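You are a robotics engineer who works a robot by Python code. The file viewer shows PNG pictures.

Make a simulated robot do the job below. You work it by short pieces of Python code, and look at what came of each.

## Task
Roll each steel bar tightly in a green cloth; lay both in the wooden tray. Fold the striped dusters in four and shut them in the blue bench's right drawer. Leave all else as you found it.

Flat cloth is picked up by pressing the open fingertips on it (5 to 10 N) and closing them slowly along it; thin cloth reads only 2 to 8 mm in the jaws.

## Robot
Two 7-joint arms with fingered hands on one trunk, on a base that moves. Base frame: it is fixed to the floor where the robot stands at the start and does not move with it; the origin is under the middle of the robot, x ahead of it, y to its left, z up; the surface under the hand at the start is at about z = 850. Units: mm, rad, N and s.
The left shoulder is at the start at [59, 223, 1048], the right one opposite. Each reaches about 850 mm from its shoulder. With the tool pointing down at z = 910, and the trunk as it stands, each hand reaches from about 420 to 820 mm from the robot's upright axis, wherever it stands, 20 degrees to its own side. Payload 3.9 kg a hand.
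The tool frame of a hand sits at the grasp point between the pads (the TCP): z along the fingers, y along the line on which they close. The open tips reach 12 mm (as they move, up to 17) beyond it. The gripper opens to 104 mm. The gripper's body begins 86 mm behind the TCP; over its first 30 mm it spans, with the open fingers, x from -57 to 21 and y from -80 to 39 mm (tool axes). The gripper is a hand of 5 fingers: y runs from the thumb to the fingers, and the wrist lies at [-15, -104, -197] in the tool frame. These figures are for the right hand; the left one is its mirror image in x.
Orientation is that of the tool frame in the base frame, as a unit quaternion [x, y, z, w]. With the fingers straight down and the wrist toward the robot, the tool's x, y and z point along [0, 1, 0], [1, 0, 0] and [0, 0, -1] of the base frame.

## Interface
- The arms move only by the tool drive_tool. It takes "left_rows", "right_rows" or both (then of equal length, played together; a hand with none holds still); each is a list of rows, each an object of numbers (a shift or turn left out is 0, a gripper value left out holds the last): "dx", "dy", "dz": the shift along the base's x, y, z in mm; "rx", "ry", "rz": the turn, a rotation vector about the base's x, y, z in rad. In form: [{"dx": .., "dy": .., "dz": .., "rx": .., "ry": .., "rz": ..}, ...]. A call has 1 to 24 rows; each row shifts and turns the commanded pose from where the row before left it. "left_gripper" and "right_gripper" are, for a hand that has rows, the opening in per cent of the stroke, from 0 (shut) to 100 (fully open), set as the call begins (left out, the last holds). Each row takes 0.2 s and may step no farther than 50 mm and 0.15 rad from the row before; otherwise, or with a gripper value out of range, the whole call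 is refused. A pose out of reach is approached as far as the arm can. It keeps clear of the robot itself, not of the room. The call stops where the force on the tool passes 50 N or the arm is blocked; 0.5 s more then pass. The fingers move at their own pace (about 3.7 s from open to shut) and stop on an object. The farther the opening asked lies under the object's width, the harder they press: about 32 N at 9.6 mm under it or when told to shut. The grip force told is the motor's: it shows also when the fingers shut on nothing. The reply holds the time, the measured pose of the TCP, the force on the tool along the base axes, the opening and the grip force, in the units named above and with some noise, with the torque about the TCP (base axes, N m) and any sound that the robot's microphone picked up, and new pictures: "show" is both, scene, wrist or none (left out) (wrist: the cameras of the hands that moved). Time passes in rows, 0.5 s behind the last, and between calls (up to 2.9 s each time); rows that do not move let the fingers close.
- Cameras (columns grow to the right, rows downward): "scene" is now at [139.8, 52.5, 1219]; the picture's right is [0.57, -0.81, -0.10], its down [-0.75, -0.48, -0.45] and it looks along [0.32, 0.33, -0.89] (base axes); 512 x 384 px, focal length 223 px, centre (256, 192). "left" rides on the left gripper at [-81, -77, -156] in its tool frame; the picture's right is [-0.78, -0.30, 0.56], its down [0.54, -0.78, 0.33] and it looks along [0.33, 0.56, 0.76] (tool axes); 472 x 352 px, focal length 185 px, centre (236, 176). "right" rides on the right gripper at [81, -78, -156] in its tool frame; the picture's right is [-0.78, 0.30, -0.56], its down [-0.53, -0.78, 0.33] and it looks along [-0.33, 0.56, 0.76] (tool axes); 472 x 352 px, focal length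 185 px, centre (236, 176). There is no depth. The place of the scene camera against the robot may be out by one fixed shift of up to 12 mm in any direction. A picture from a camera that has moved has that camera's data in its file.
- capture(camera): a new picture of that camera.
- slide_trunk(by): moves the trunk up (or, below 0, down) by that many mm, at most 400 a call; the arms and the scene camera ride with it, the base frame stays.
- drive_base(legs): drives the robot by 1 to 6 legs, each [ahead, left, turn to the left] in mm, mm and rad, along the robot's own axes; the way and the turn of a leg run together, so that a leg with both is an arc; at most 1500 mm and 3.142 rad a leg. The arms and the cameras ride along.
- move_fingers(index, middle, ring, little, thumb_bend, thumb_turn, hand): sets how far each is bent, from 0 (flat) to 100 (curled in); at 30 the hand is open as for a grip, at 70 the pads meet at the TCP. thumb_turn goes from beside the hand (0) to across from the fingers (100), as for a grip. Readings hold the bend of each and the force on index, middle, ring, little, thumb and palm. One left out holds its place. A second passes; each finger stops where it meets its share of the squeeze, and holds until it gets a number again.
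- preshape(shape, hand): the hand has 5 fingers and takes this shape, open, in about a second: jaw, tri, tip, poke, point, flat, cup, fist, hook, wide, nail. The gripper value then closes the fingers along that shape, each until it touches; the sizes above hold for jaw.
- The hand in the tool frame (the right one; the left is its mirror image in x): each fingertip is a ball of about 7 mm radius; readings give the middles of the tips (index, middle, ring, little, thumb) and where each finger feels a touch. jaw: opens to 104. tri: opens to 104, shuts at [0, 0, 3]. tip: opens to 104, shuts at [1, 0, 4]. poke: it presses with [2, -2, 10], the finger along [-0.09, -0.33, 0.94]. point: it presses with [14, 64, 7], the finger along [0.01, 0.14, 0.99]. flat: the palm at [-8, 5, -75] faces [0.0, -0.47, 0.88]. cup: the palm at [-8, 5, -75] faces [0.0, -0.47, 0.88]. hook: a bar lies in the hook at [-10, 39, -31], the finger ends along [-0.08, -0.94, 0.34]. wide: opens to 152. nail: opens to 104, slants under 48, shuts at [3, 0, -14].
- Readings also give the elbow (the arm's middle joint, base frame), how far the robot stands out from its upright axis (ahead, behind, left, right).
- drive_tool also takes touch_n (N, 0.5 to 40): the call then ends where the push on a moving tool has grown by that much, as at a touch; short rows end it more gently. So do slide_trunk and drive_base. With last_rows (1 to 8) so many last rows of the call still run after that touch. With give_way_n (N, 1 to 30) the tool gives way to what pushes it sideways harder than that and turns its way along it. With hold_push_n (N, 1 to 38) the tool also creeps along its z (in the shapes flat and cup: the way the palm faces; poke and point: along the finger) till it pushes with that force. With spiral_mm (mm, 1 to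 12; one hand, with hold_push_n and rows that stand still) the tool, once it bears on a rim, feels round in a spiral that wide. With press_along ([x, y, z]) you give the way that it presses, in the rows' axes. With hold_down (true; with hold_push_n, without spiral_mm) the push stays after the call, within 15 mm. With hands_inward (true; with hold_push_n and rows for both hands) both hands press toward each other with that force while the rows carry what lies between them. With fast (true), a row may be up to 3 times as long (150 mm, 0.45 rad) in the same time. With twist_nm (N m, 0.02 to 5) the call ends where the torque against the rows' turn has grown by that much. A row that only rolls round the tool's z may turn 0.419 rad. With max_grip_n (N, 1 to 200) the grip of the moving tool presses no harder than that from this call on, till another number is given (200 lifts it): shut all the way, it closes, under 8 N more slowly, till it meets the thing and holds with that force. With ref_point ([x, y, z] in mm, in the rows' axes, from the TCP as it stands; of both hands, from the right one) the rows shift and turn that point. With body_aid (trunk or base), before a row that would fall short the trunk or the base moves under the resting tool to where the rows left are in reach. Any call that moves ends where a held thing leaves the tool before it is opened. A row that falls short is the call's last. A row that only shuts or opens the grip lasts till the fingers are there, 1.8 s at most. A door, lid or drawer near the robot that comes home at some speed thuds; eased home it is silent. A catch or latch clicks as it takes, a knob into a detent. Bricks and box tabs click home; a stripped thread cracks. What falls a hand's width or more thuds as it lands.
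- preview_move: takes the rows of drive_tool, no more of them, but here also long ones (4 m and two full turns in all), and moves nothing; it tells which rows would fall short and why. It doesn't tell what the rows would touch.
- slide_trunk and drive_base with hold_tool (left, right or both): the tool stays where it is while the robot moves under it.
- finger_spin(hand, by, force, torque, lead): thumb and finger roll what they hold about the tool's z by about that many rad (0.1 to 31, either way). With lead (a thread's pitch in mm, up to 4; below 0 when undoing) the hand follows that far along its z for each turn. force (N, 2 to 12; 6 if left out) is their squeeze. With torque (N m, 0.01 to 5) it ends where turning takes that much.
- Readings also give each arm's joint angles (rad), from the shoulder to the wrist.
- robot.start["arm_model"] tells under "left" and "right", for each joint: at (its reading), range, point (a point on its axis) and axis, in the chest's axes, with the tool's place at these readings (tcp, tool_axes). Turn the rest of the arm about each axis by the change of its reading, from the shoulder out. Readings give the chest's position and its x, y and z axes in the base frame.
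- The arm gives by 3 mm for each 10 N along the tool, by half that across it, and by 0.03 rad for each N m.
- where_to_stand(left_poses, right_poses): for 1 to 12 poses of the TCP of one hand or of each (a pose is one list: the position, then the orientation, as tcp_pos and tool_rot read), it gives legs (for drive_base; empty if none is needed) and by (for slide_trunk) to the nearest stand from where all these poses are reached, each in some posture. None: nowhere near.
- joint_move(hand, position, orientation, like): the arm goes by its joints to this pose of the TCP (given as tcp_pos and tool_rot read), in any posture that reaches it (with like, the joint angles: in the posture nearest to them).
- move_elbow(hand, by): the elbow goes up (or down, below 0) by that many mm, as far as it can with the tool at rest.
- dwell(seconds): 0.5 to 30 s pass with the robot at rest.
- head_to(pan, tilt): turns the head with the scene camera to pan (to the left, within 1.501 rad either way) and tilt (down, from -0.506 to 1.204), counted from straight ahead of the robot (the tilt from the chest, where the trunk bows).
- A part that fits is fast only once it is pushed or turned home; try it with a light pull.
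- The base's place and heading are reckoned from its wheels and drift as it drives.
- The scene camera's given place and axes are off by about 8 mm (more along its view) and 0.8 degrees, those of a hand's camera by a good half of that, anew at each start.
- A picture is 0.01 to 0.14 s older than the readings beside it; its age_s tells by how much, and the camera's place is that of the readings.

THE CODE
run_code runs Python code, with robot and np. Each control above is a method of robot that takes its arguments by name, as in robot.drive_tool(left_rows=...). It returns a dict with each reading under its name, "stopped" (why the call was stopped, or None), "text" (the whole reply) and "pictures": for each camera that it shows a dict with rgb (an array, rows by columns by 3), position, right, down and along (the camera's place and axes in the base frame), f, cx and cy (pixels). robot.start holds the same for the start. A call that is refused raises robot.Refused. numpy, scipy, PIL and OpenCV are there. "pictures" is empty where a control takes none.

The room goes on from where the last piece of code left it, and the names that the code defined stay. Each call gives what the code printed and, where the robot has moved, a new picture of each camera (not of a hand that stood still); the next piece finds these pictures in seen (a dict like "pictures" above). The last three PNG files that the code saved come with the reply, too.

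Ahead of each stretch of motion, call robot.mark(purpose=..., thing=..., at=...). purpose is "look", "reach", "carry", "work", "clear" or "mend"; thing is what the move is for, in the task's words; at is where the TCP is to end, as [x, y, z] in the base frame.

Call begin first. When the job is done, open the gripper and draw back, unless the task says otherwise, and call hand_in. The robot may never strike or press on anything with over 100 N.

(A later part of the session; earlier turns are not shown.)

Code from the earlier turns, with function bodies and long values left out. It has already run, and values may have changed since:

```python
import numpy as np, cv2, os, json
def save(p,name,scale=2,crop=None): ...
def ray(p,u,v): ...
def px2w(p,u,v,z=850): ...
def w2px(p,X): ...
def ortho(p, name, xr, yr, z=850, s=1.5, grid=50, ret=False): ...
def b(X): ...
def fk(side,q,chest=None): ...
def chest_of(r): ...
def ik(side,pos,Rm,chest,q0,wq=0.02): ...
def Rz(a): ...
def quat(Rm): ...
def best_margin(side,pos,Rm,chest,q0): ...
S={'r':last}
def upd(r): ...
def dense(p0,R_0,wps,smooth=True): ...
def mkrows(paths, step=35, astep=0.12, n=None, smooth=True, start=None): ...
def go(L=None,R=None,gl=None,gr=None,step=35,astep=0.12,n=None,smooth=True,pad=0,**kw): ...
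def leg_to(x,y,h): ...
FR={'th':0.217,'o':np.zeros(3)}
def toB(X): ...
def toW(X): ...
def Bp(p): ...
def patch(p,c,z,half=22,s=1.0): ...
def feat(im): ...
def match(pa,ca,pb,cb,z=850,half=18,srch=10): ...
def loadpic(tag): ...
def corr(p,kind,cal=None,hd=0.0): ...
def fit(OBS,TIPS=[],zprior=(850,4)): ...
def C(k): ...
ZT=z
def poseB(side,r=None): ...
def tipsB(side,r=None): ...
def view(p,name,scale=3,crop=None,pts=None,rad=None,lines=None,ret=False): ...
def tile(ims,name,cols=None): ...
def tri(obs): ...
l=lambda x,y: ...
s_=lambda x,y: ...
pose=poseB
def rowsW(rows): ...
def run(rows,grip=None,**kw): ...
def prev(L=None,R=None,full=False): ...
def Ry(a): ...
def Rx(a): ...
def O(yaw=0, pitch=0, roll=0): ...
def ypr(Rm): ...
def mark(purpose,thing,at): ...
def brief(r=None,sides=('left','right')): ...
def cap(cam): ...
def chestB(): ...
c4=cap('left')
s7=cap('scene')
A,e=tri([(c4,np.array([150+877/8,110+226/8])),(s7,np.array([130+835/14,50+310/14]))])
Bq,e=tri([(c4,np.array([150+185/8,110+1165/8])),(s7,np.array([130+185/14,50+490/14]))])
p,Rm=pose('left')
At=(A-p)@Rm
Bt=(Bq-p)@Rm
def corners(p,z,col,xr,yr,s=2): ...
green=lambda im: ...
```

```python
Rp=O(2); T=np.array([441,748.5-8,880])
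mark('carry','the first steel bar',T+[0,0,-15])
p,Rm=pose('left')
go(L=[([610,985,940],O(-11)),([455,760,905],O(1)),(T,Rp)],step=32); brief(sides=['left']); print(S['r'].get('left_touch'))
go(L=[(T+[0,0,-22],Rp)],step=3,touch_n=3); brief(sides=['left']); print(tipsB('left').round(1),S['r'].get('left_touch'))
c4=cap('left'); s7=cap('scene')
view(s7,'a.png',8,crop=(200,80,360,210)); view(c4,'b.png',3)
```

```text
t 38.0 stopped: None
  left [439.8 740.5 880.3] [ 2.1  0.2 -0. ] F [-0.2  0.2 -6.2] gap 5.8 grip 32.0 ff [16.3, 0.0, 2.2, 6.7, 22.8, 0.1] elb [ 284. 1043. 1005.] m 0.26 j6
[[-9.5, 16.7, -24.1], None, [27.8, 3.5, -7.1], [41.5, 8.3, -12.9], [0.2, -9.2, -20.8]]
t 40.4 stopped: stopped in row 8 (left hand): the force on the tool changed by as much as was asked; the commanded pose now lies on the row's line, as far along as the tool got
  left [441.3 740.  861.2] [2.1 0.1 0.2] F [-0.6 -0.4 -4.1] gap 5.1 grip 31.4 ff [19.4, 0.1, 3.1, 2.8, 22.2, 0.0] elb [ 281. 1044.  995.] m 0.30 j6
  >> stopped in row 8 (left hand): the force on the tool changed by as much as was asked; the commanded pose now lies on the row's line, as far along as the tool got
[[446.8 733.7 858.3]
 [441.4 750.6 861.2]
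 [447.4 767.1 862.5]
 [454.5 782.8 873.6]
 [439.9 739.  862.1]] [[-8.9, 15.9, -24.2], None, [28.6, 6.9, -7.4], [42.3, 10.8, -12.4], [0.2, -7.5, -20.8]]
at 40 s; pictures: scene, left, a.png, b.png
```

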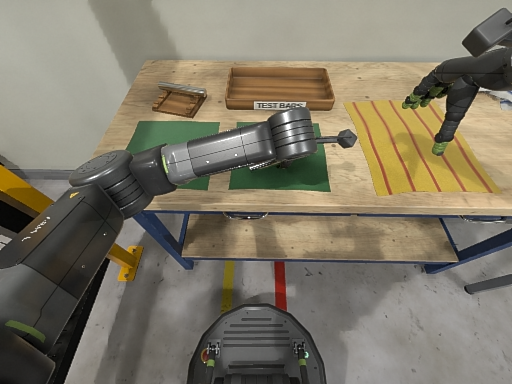

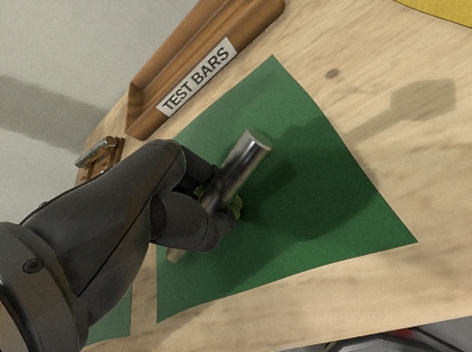

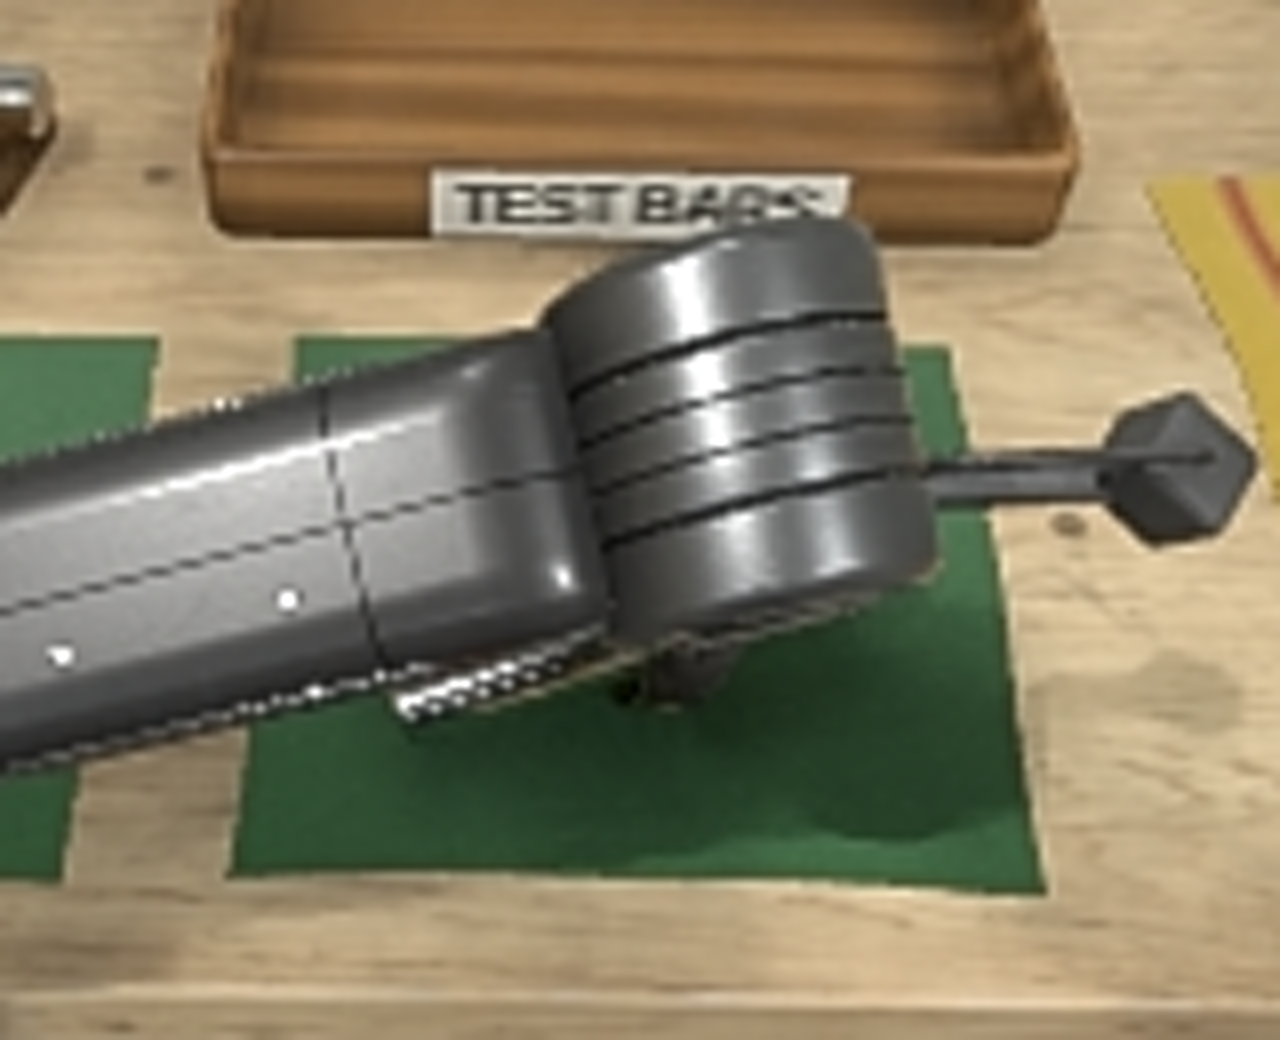

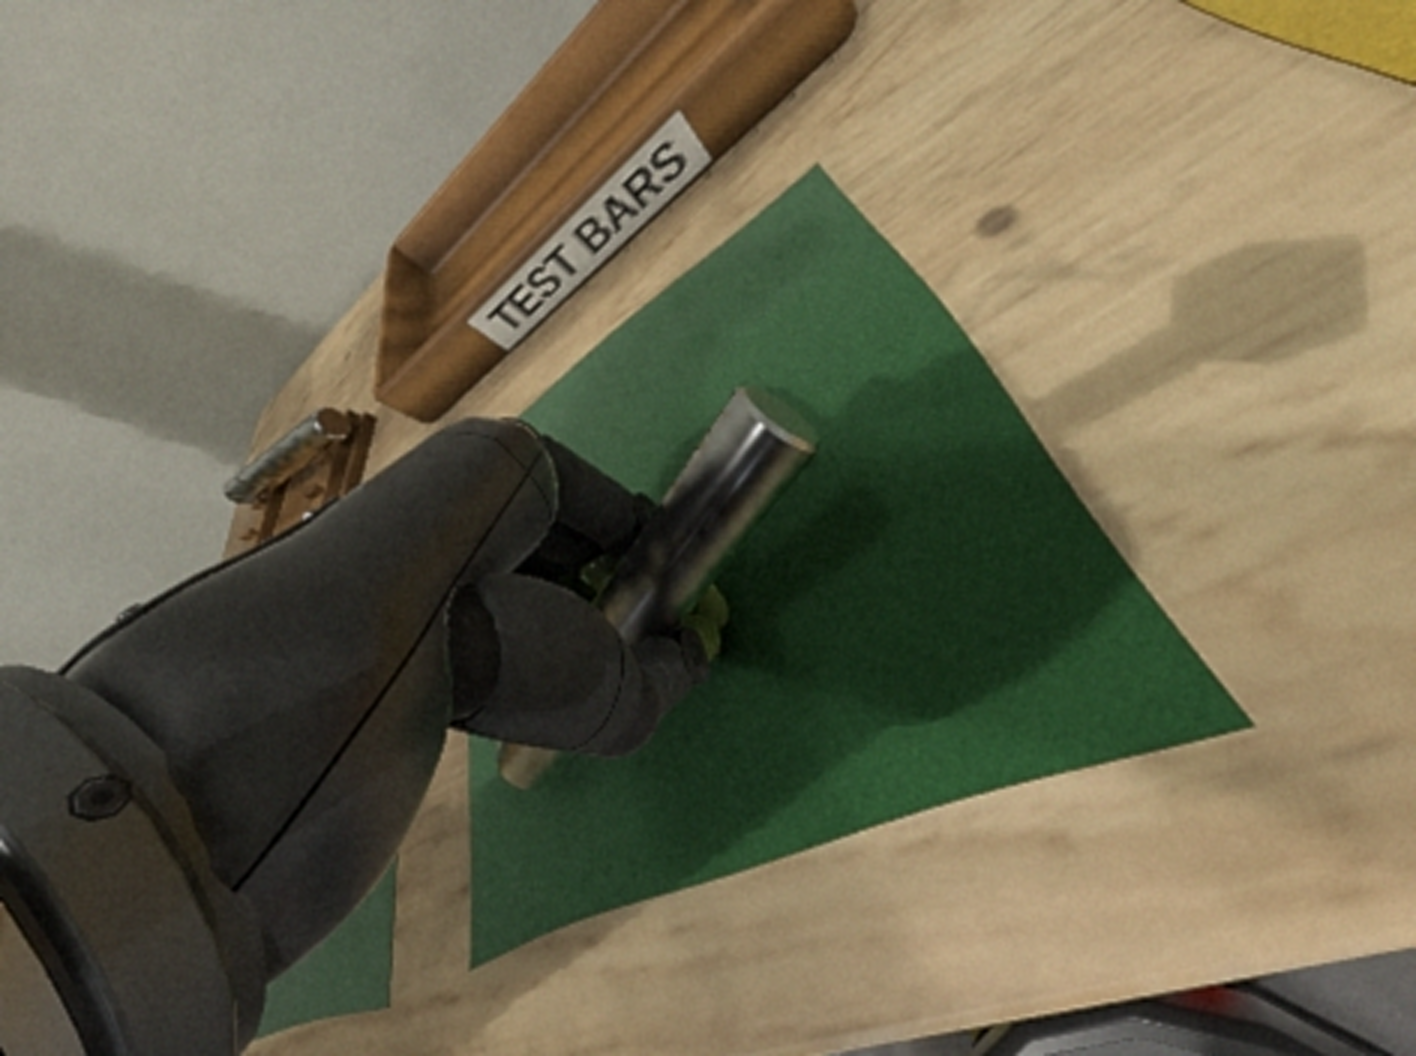

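```python
mark('carry','the first steel bar',pose('left')[0])
for g,dz in [(14,1.5),(21,0),(29,0)]:
    run({'left':[dict(dz=dz),dict(dx=0)]},{'left':g}); brief(sides=['left']); print(S['r'].get('left_touch'))
c4=cap('left'); view(c4,'b.png',3); ortho(c4,'a.png',(330,660),(590,900),z=864,s=3)
```

```text
t 41.2 stopped: None
  left [441.7 739.8 862.8] [2.1 0.2 0.1] F [ 1.6 -0.1  1. ] gap 13.6 grip 0.2 ff [1.8, 1.3, 0.3, 0.0, 4.1, 0.1] elb [ 281. 1044.  996.] m 0.30 j6
[[-6.1, 12.5, 0.3], [10.5, 9.8, 0.4], None, None, [-0.4, -13.9, 2.6]]
t 43.4 stopped: None
  left [441.1 739.7 862.5] [2.1 0.1 0.1] F [-0.1 -0.4  0.9] gap 20.7 grip 1.9 ff [1.6, 0.5, 0.5, 0.0, 3.6, 0.1] elb [ 281. 1044.  996.] m 0.29 j6
[[-7.4, 12.5, 2.2], [10.6, 11.0, 2.7], [26.8, 7.9, 1.3], None, [-0.3, -13.8, 3.1]]
t 44.4 stopped: None
  left [442.  739.9 862.6] [2.1 0.1 0.1] F [ 0.1 -0.3 -0.1] gap 28.9 grip 0.0 ff [0.0, 0.0, 0.0, 0.1, 0.1, 0.0] elb [ 281. 1043.  996.] m 0.30 j6
None
at 44 s; pictures: scene, left, b.png, a.png
```

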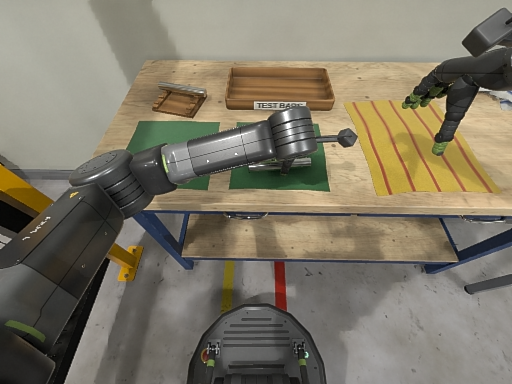

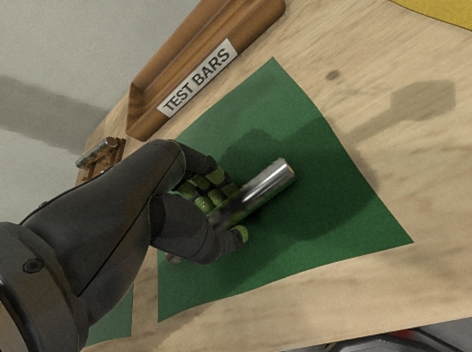

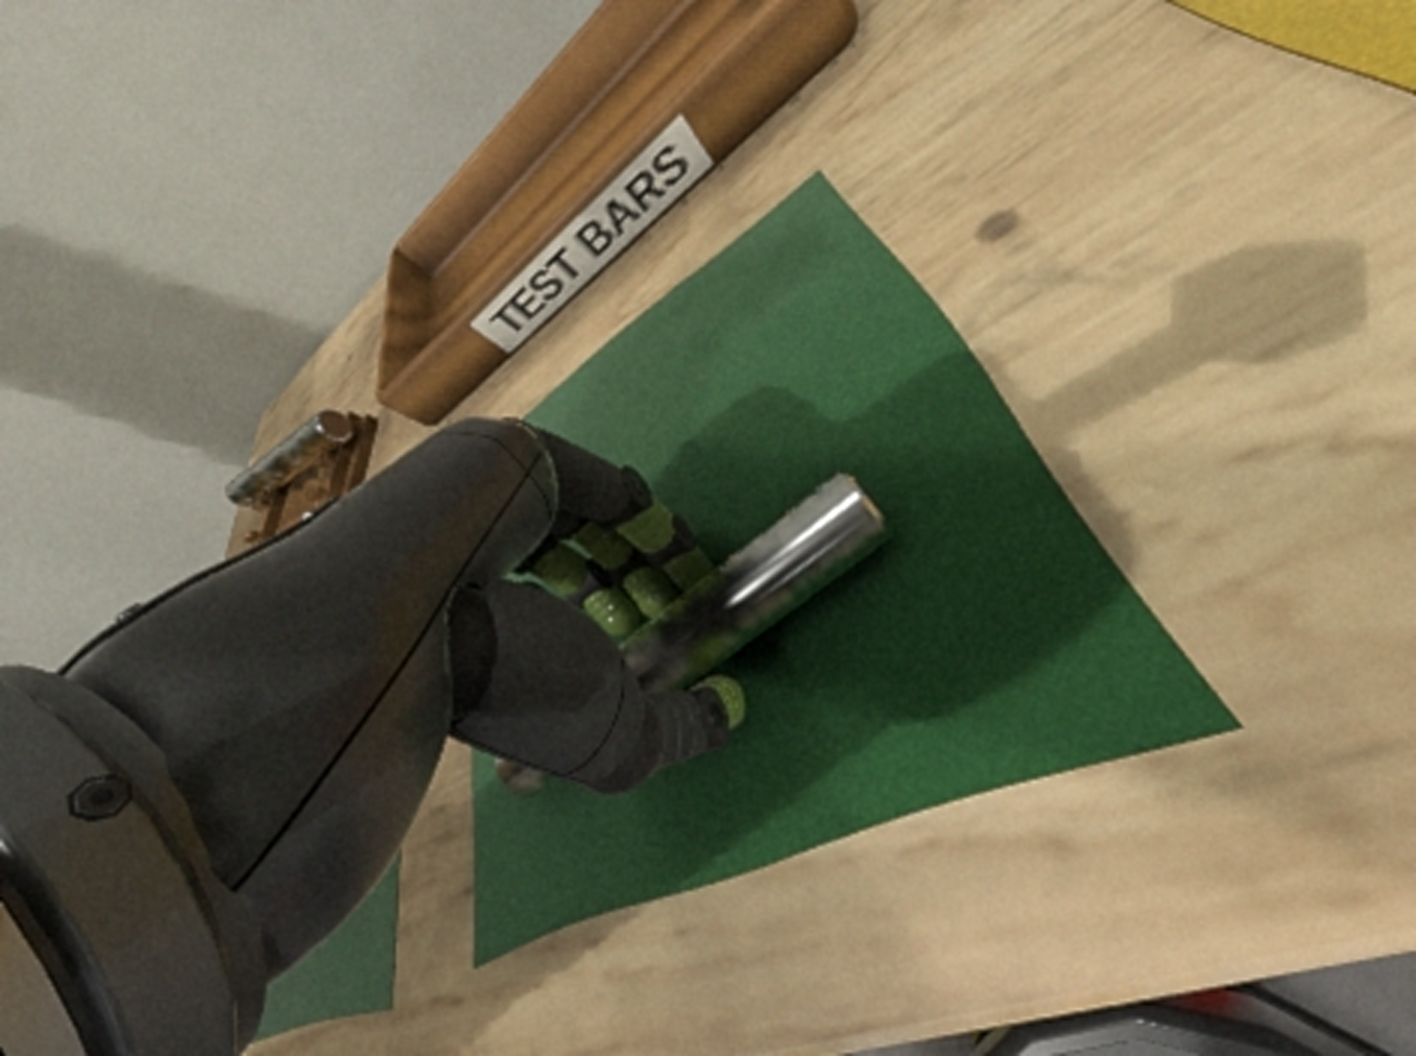

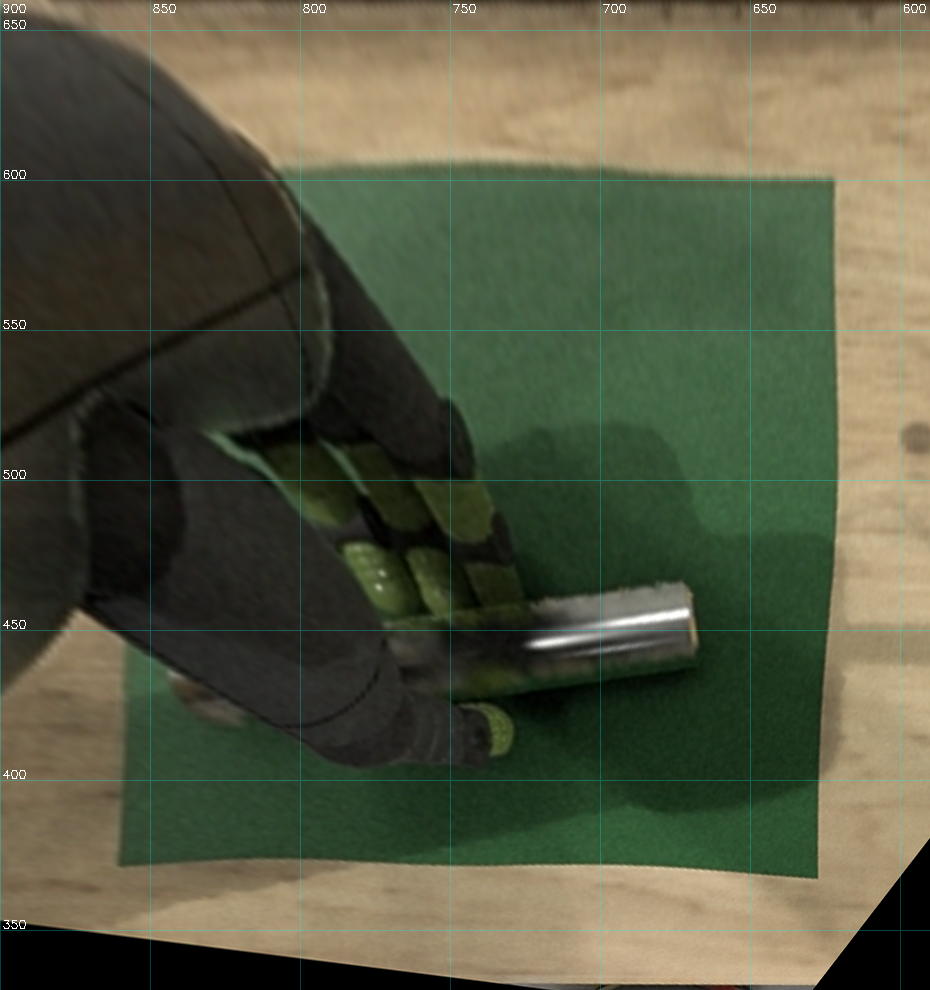

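```python
p,Rm=pose('left')
mark('carry','the first steel bar',[443,740,864])
run({'left':[dict(dz=1.5),dict(dx=0),dict(dx=0),dict(dx=0)]},{'left':0},max_grip_n=14); brief(sides=['left']); print(S['r'].get('left_touch'))
run({'left':[dict(dz=1.5),dict(dz=1.5),dict(dx=0)]}); brief(sides=['left']); print(S['r'].get('left_touch'))
c4=cap('left'); ortho(c4,'a.png',(330,660),(590,900),z=866,s=3)
```

```text
t 45.6 stopped: None
  left [441.7 740.1 863.8] [2.1 0.1 0.2] F [-0.3  0.3 -0.2] gap 18.0 grip 14.1 ff [7.5, 2.9, 2.9, 0.1, 13.8, 0.0] elb [ 281. 1044.  996.] m 0.29 j6
[[-6.6, 12.6, 2.7], [11.7, 11.0, 2.3], [27.2, 8.7, 1.1], None, [1.0, -12.7, 2.7]]
t 46.4 stopped: None
  left [441.5 740.3 864.5] [2.1 0.1 0.2] F [ 0.6 -0.1 -5.3] gap 18.0 grip 14.1 ff [8.3, 3.1, 2.4, 0.1, 13.3, 0.1] elb [ 281. 1044.  997.] m 0.29 j6
[[-6.0, 12.8, 3.1], [9.8, 10.8, 2.9], [26.1, 8.4, 0.8], None, [0.3, -11.8, 3.7]]
at 46 s; pictures: scene, left, a.png
```

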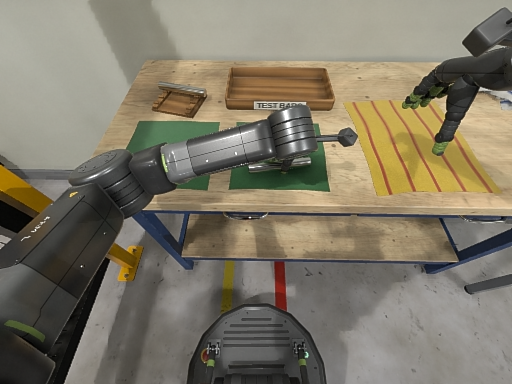

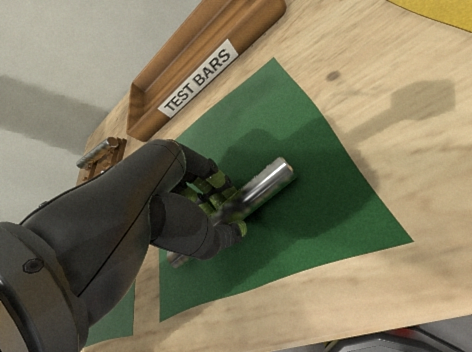

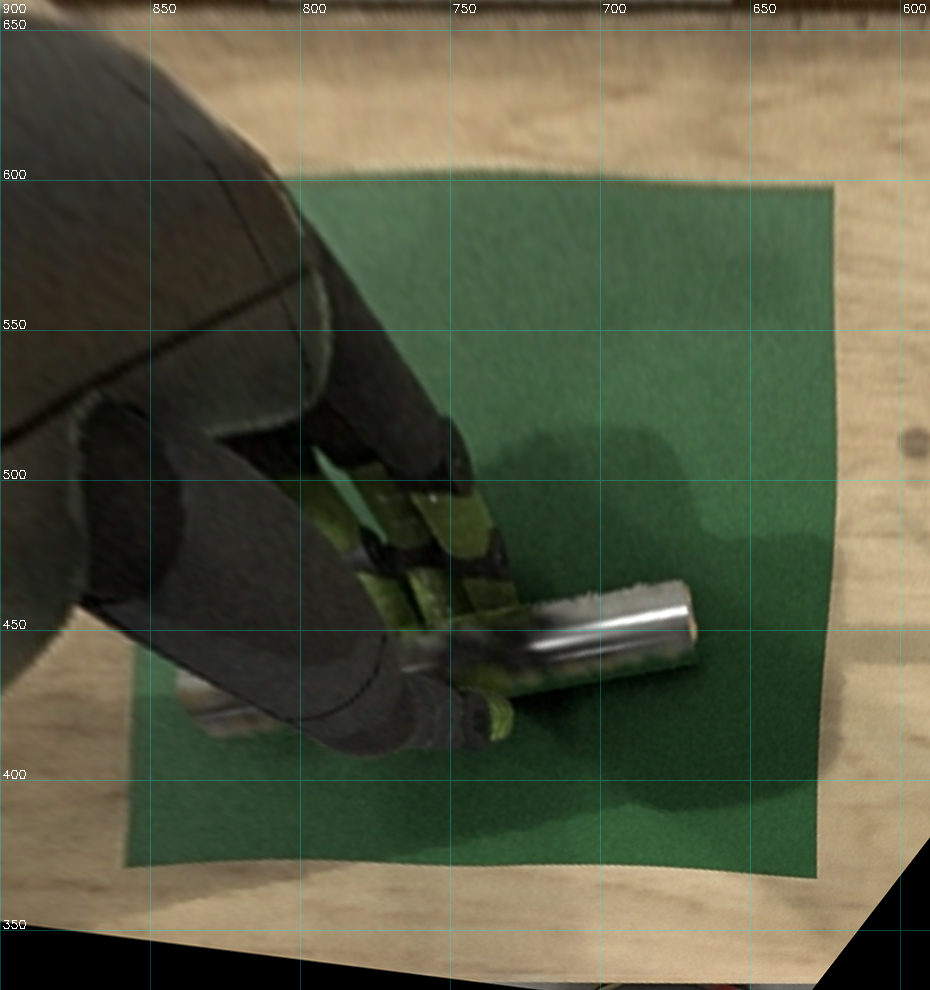

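```python
p,Rm=pose('left')
go(L=[(p+[0,0,3],O(-1)),(np.array([442,739.5,p[2]+3]),O(-8.3)),(np.array([442,739.5,863.3]),O(-8.3))],step=4,astep=0.05); brief(sides=['left'])
mark('clear','the first steel bar',[440,800,920])
run({'left':[dict(dx=0),dict(dx=0)]},{'left':36},max_grip_n=200); brief(sides=['left'])
c4=cap('left'); ortho(c4,'a.png',(330,660),(590,900),z=864,s=3)
print(S['r']['left_joint angles'],S['r']['right_joint angles'])
for yaw in [30,45,60,75,90]:
    print(yaw,end=' '); prev(L=[([420,800,930],O(-20)),([382,845,880],O(-yaw)),([382,845,860],O(-yaw)),([440,845,900],O(-yaw)),([480,845,865],O(-yaw))],R=[([400,600,950],O(20)),([378,655,880],O(yaw)),([378,655,860],O(yaw)),([440,655,900],O(yaw)),([480,655,865],O(yaw))])
```

```text
t 47.9 stopped: None
  left [442.1 739.5 864.7] [-8.3 -0.2  0. ] F [-0.  -0.6 -5.6] gap 18.0 grip 14.2 ff [8.1, 2.7, 3.1, 0.0, 13.6, 0.0] elb [ 280. 1061.  997.] m 0.41 j6
t 50.4 stopped: None
  left [441.9 739.7 863.8] [-8.3 -0.2 -0.1] F [ 0.1 -0.1  0. ] gap 35.4 grip 0.1 ff [0.1, 0.0, 0.1, 0.0, 0.0, 0.0] elb [ 280. 1061.  996.] m 0.41 j6
[1.297, 0.154, -1.297, 1.695, 0.609, -1.597, 1.199] [1.967, 1.255, -1.436, 2.152, -1.763, 1.468, -2.241]
30 PREV: every row is in reach
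45 PREV: every row is in reach
60 PREV: right hand would fall short: row 2, 3, 4, 5 (row 2: joint 7 at its end (1 is at the shoulder); short by 13.0 mm and 0.105 rad; another posture of the arm reaches the last pose; with body_aid the robot looks for a place from which the rows are in reach)
75 PREV: right hand would fall short: row 2, 3, 4, 5 (row 2: joint 7 at its end (1 is at the shoulder); short by 40.0 mm and 0.419 rad; another posture of the arm reaches the last pose; with body_aid the robot looks for a place from which the rows are in reach)
90 PREV: right hand would fall short: row 2, 3, 4, 5 (row 2: joint 7 at its end (1 is at the shoulder); short by 51.0 mm and 0.681 rad; another posture of the arm reaches the last pose; with body_aid the robot looks for a place from which the rows are in reach)
at 50 s; pictures: scene, left, a.png
```

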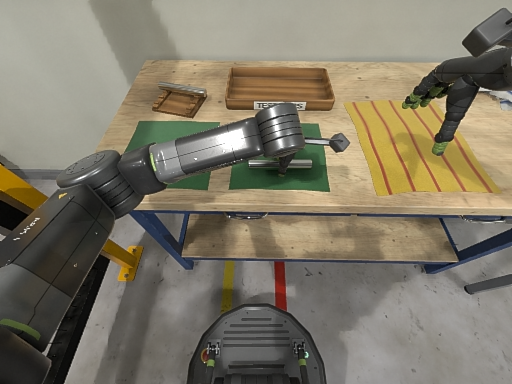

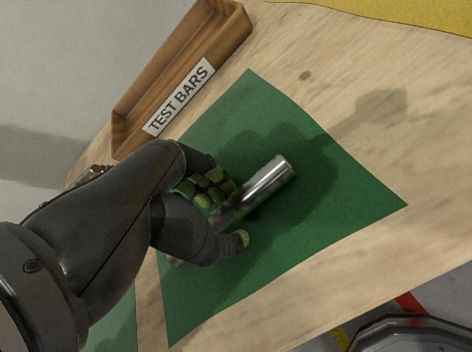

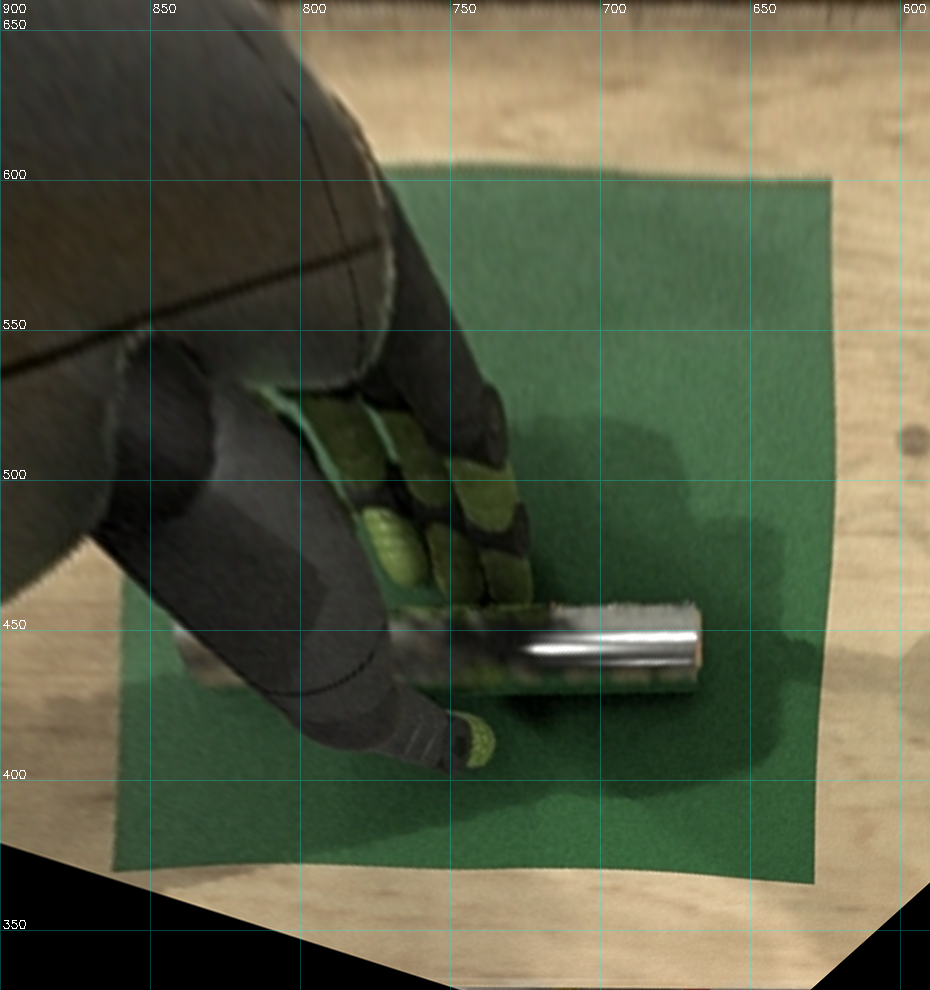

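```python
def jm(side,pos,Rm,like):
    return upd(robot.joint_move(hand=side,position=[float(x) for x in toW(pos)],orientation=[float(x) for x in quat(Rz(FR['th'])@Rm)],like=[float(x) for x in like]))
TR=np.array([385,590,990.])
q,e,m,j,el=best_margin('right',TR,O(80),chestB(),np.array([0.7,0.9,-0.4,2.0,0.9,-1.3,0.0])); print(q.round(2),e,m,j,el)
for pos in [(378,660,860),(470,660,865)]:
    q2,e,m,j,el=best_margin('right',np.array(pos,float),O(90),chestB(),q); print(q2.round(2),e,m,j,el)
    q2,e,m,j,el=best_margin('left',np.array(pos,float)+[0,175,0],O(-90),chestB(),np.array(S['r']['left_joint angles'])); print(q2.round(2),e,m,j,el)
p,Rm=pose('left')
mark('reach',"the green cloth's near edge",[382,845,900])
go(L=[(p+[0,0,35],Rm),([400,860,925],O(-70)),([385,865,915],O(-90))],step=30); brief(sides=['left'])
upd(robot.preshape(shape='tip',hand='left')); print(S['r']['left_fingertips'])
s7=cap('scene'); ortho(s7,'a.png',(330,660),(590,900),z=851,s=3)
```

```text
[ 1.54  1.06 -1.16  1.83  1.96 -1.35 -0.61] 0.00912156125932136 0.6548302590139747 5 [ 160.76913384  299.19827539 1093.64961522]
[ 1.33  0.91 -1.28  1.84  1.79 -1.14 -0.75] 0.00014647340813242357 0.6773849696570189 3 [ 190.8741861   330.29552242 1040.31189646]
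[ 1.31  0.6  -1.26  1.77  1.62 -1.15 -0.53] 2.647530689796483e-05 0.7424964432057946 3 [ 235.34971702 1195.29336109 1018.21897164]
[ 1.41  0.71 -1.31  1.41  1.88 -1.23 -0.96] 0.0003349566145074286 0.772922315933374 5 [ 238.82743531  379.3291395  1047.29722179]
[ 1.38  0.44 -1.25  1.33  1.73 -1.23 -0.8 ] 3.4078308709965666e-05 0.7818607547841832 5 [ 265.91617931 1146.44941622 1030.92773722]
t 53.6 stopped: None
  left [385.2 864.2 917. ] [-90.1   0.1  -0. ] F [ 0.4 -0.6 -0.3] gap 35.4 grip 0.0 ff [0.0, 0.1, 0.0, 0.0, 0.1, 0.0] elb [ 232. 1202. 1013.] m 0.64 j6
[[0.5, 57.9, 2.4], [9.4, -3.6, -45.5], [25.6, -6.3, -51.3], [37.5, -9.2, -57.8], [-0.7, -57.9, 2.8]]
at 55 s; pictures: scene, left, a.png
```

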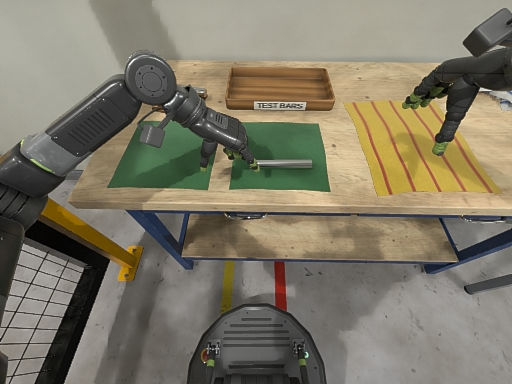

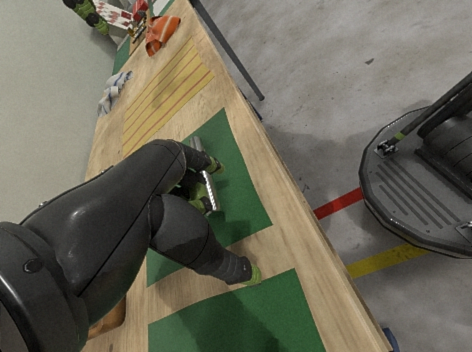

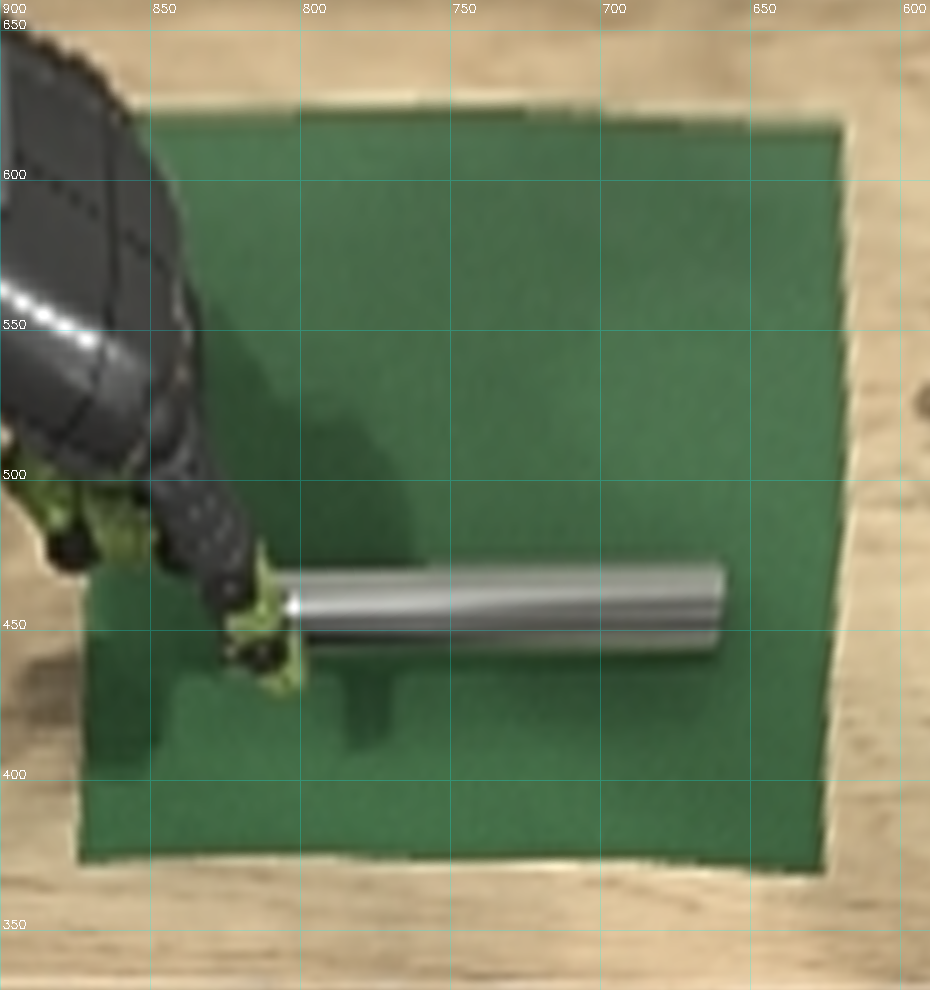

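```python
mark('reach',"the green cloth's near edge",[385,590,985])
try:
    jm('right',[385,590,985],O(85),[1.45,1.0,-1.15,1.83,1.85,-1.35,-0.65]); brief(); print(S['r']['right_joint angles'])
    upd(robot.preshape(shape='tip',hand='right'))
except robot.Refused as e: print(e)
c5=cap('right'); c4=cap('left')
ortho(c5,'a.png',(330,660),(590,900),z=851,s=3);ortho(c4,'b.png',(330,660),(590,900),z=851,s=3)
```

```text
t 62.1 stopped: None
  left [385.3 864.5 917.4] [-90.    0.1  -0. ] F [ 0.1 -0.7 -0.2] gap 97.6 grip 0.0 ff [0.1, 0.1, 0.1, 0.1, 0.0, 0.0] elb [ 232. 1202. 1014.] m 0.64 j6
  right [385.4 590.1 985.3] [85.   0.1 -0.1] F [ 0.6 -0.   0.4] gap 103.7 grip 0.0 ff [0.0, 0.1, 0.0, 0.1, 0.0, 0.0] elb [ 165.  309. 1080.] m 0.58 j6
[1.449, 1.035, -1.045, 1.794, 1.957, -1.428, -0.7]
at 64 s; pictures: scene, right, a.png, b.png
```

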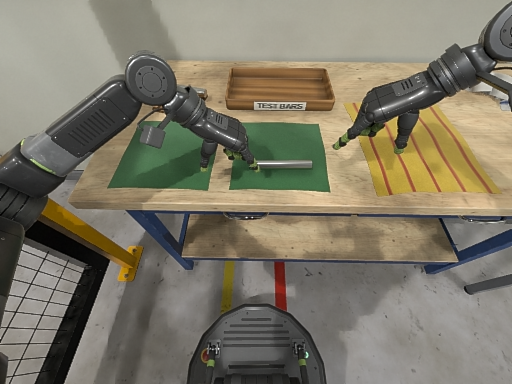

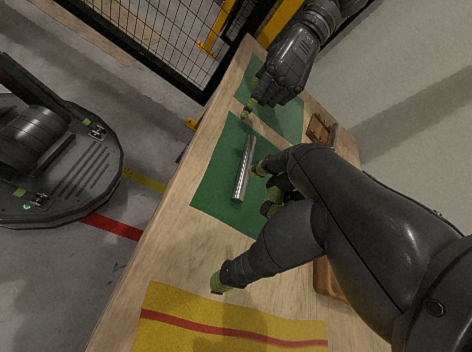

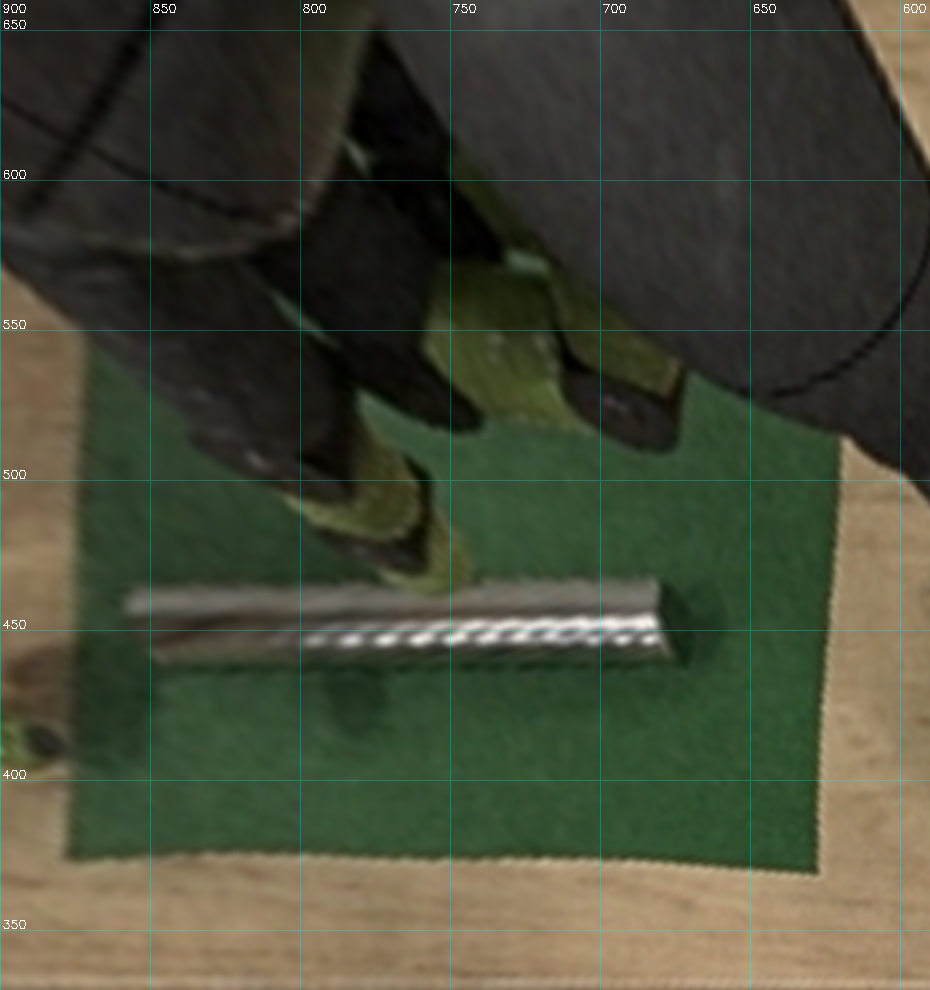

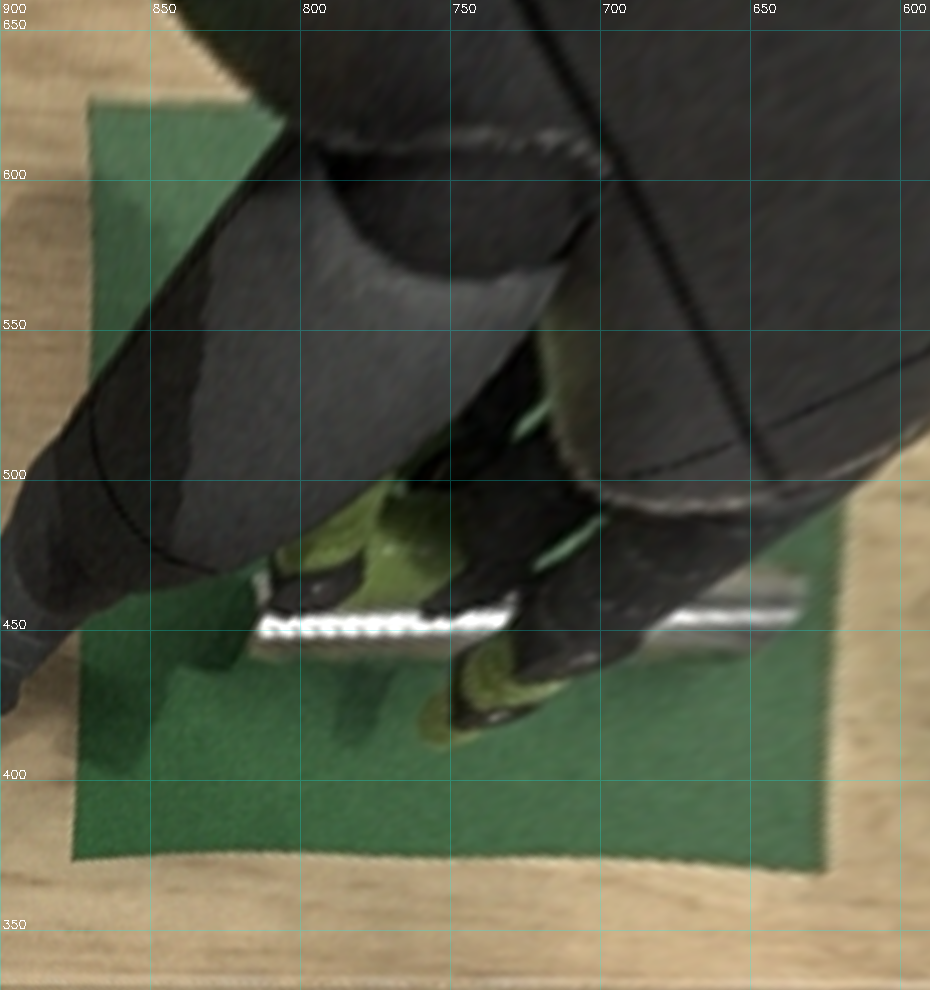

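```python
ZT=850.
PL=np.array([383,843.5,866.]);PR=np.array([380,657.5,866.])
mark('reach',"the green cloth's near edge",PL)
go(L=[(PL+[0,5,25],O(-90)),(PL,O(-90))],R=[(PR+[0,-8,30],O(90)),(PR,O(90))],gl=30,gr=30,n=11); brief(); print(S['r']['left_fingertips'],S['r']['right_fingertips'])
Z=[dict(dx=0)]
run({'left':Z*4,'right':Z*4},hold_push_n=6); brief(); print(tipsB('left')[[0,4]].round(1),tipsB('right')[[0,4]].round(1))
view(cap('left'),'a.png',3);view(cap('right'),'b.png',3)
```

```text
t 67.7 stopped: None
  left [382.1 843.5 865.7] [-90.    0.1  -0. ] F [ 0.3 -0.4 -0.1] gap 28.6 grip 0.0 ff [0.0, 0.0, 0.0, 0.0, 0.0, 0.0] elb [ 230. 1192.  991.] m 0.74 j6
  right [379.4 658.2 865.5] [89.7  0.1 -0.1] F [ 0.2 -0.   0.7] gap 29.2 grip 0.1 ff [0.0, 0.1, 0.1, 0.1, 0.0, 0.0] elb [ 185.  335. 1026.] m 0.67 j4
[[0.4, 23.4, 4.0], [9.1, -3.6, -47.1], [25.2, -7.6, -56.0], [35.9, -7.2, -61.8], [-0.5, -22.4, 4.6]] [[0.7, 23.0, 4.5], [-8.8, -3.8, -47.7], [-25.4, -6.3, -54.7], [-37.5, -8.3, -62.1], [-0.2, -22.6, 2.8]]
t 69.1 stopped: None
  left [382.9 843.5 862.5] [-89.9   0.3   0.2] F [-0.3  0.4  7. ] gap 29.6 grip 0.1 ff [0.5, 0.0, 0.1, 0.0, 0.1, 0.0] elb [ 230. 1191.  989.] m 0.74 j6
  right [379.7 658.1 861.8] [89.7  0.1 -0.1] F [-0.1 -0.5  5.3] gap 30.3 grip 0.0 ff [0.8, 0.0, 0.1, 0.0, 0.0, 0.0] elb [ 186.  336. 1024.] m 0.68 j4
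[[382.9 821.6 858. ]
 [382.8 867.9 859.5]] [[379.7 680.5 858.3]
 [379.8 635.5 859. ]]
at 69 s; pictures: scene, right, left, a.png, b.png
```

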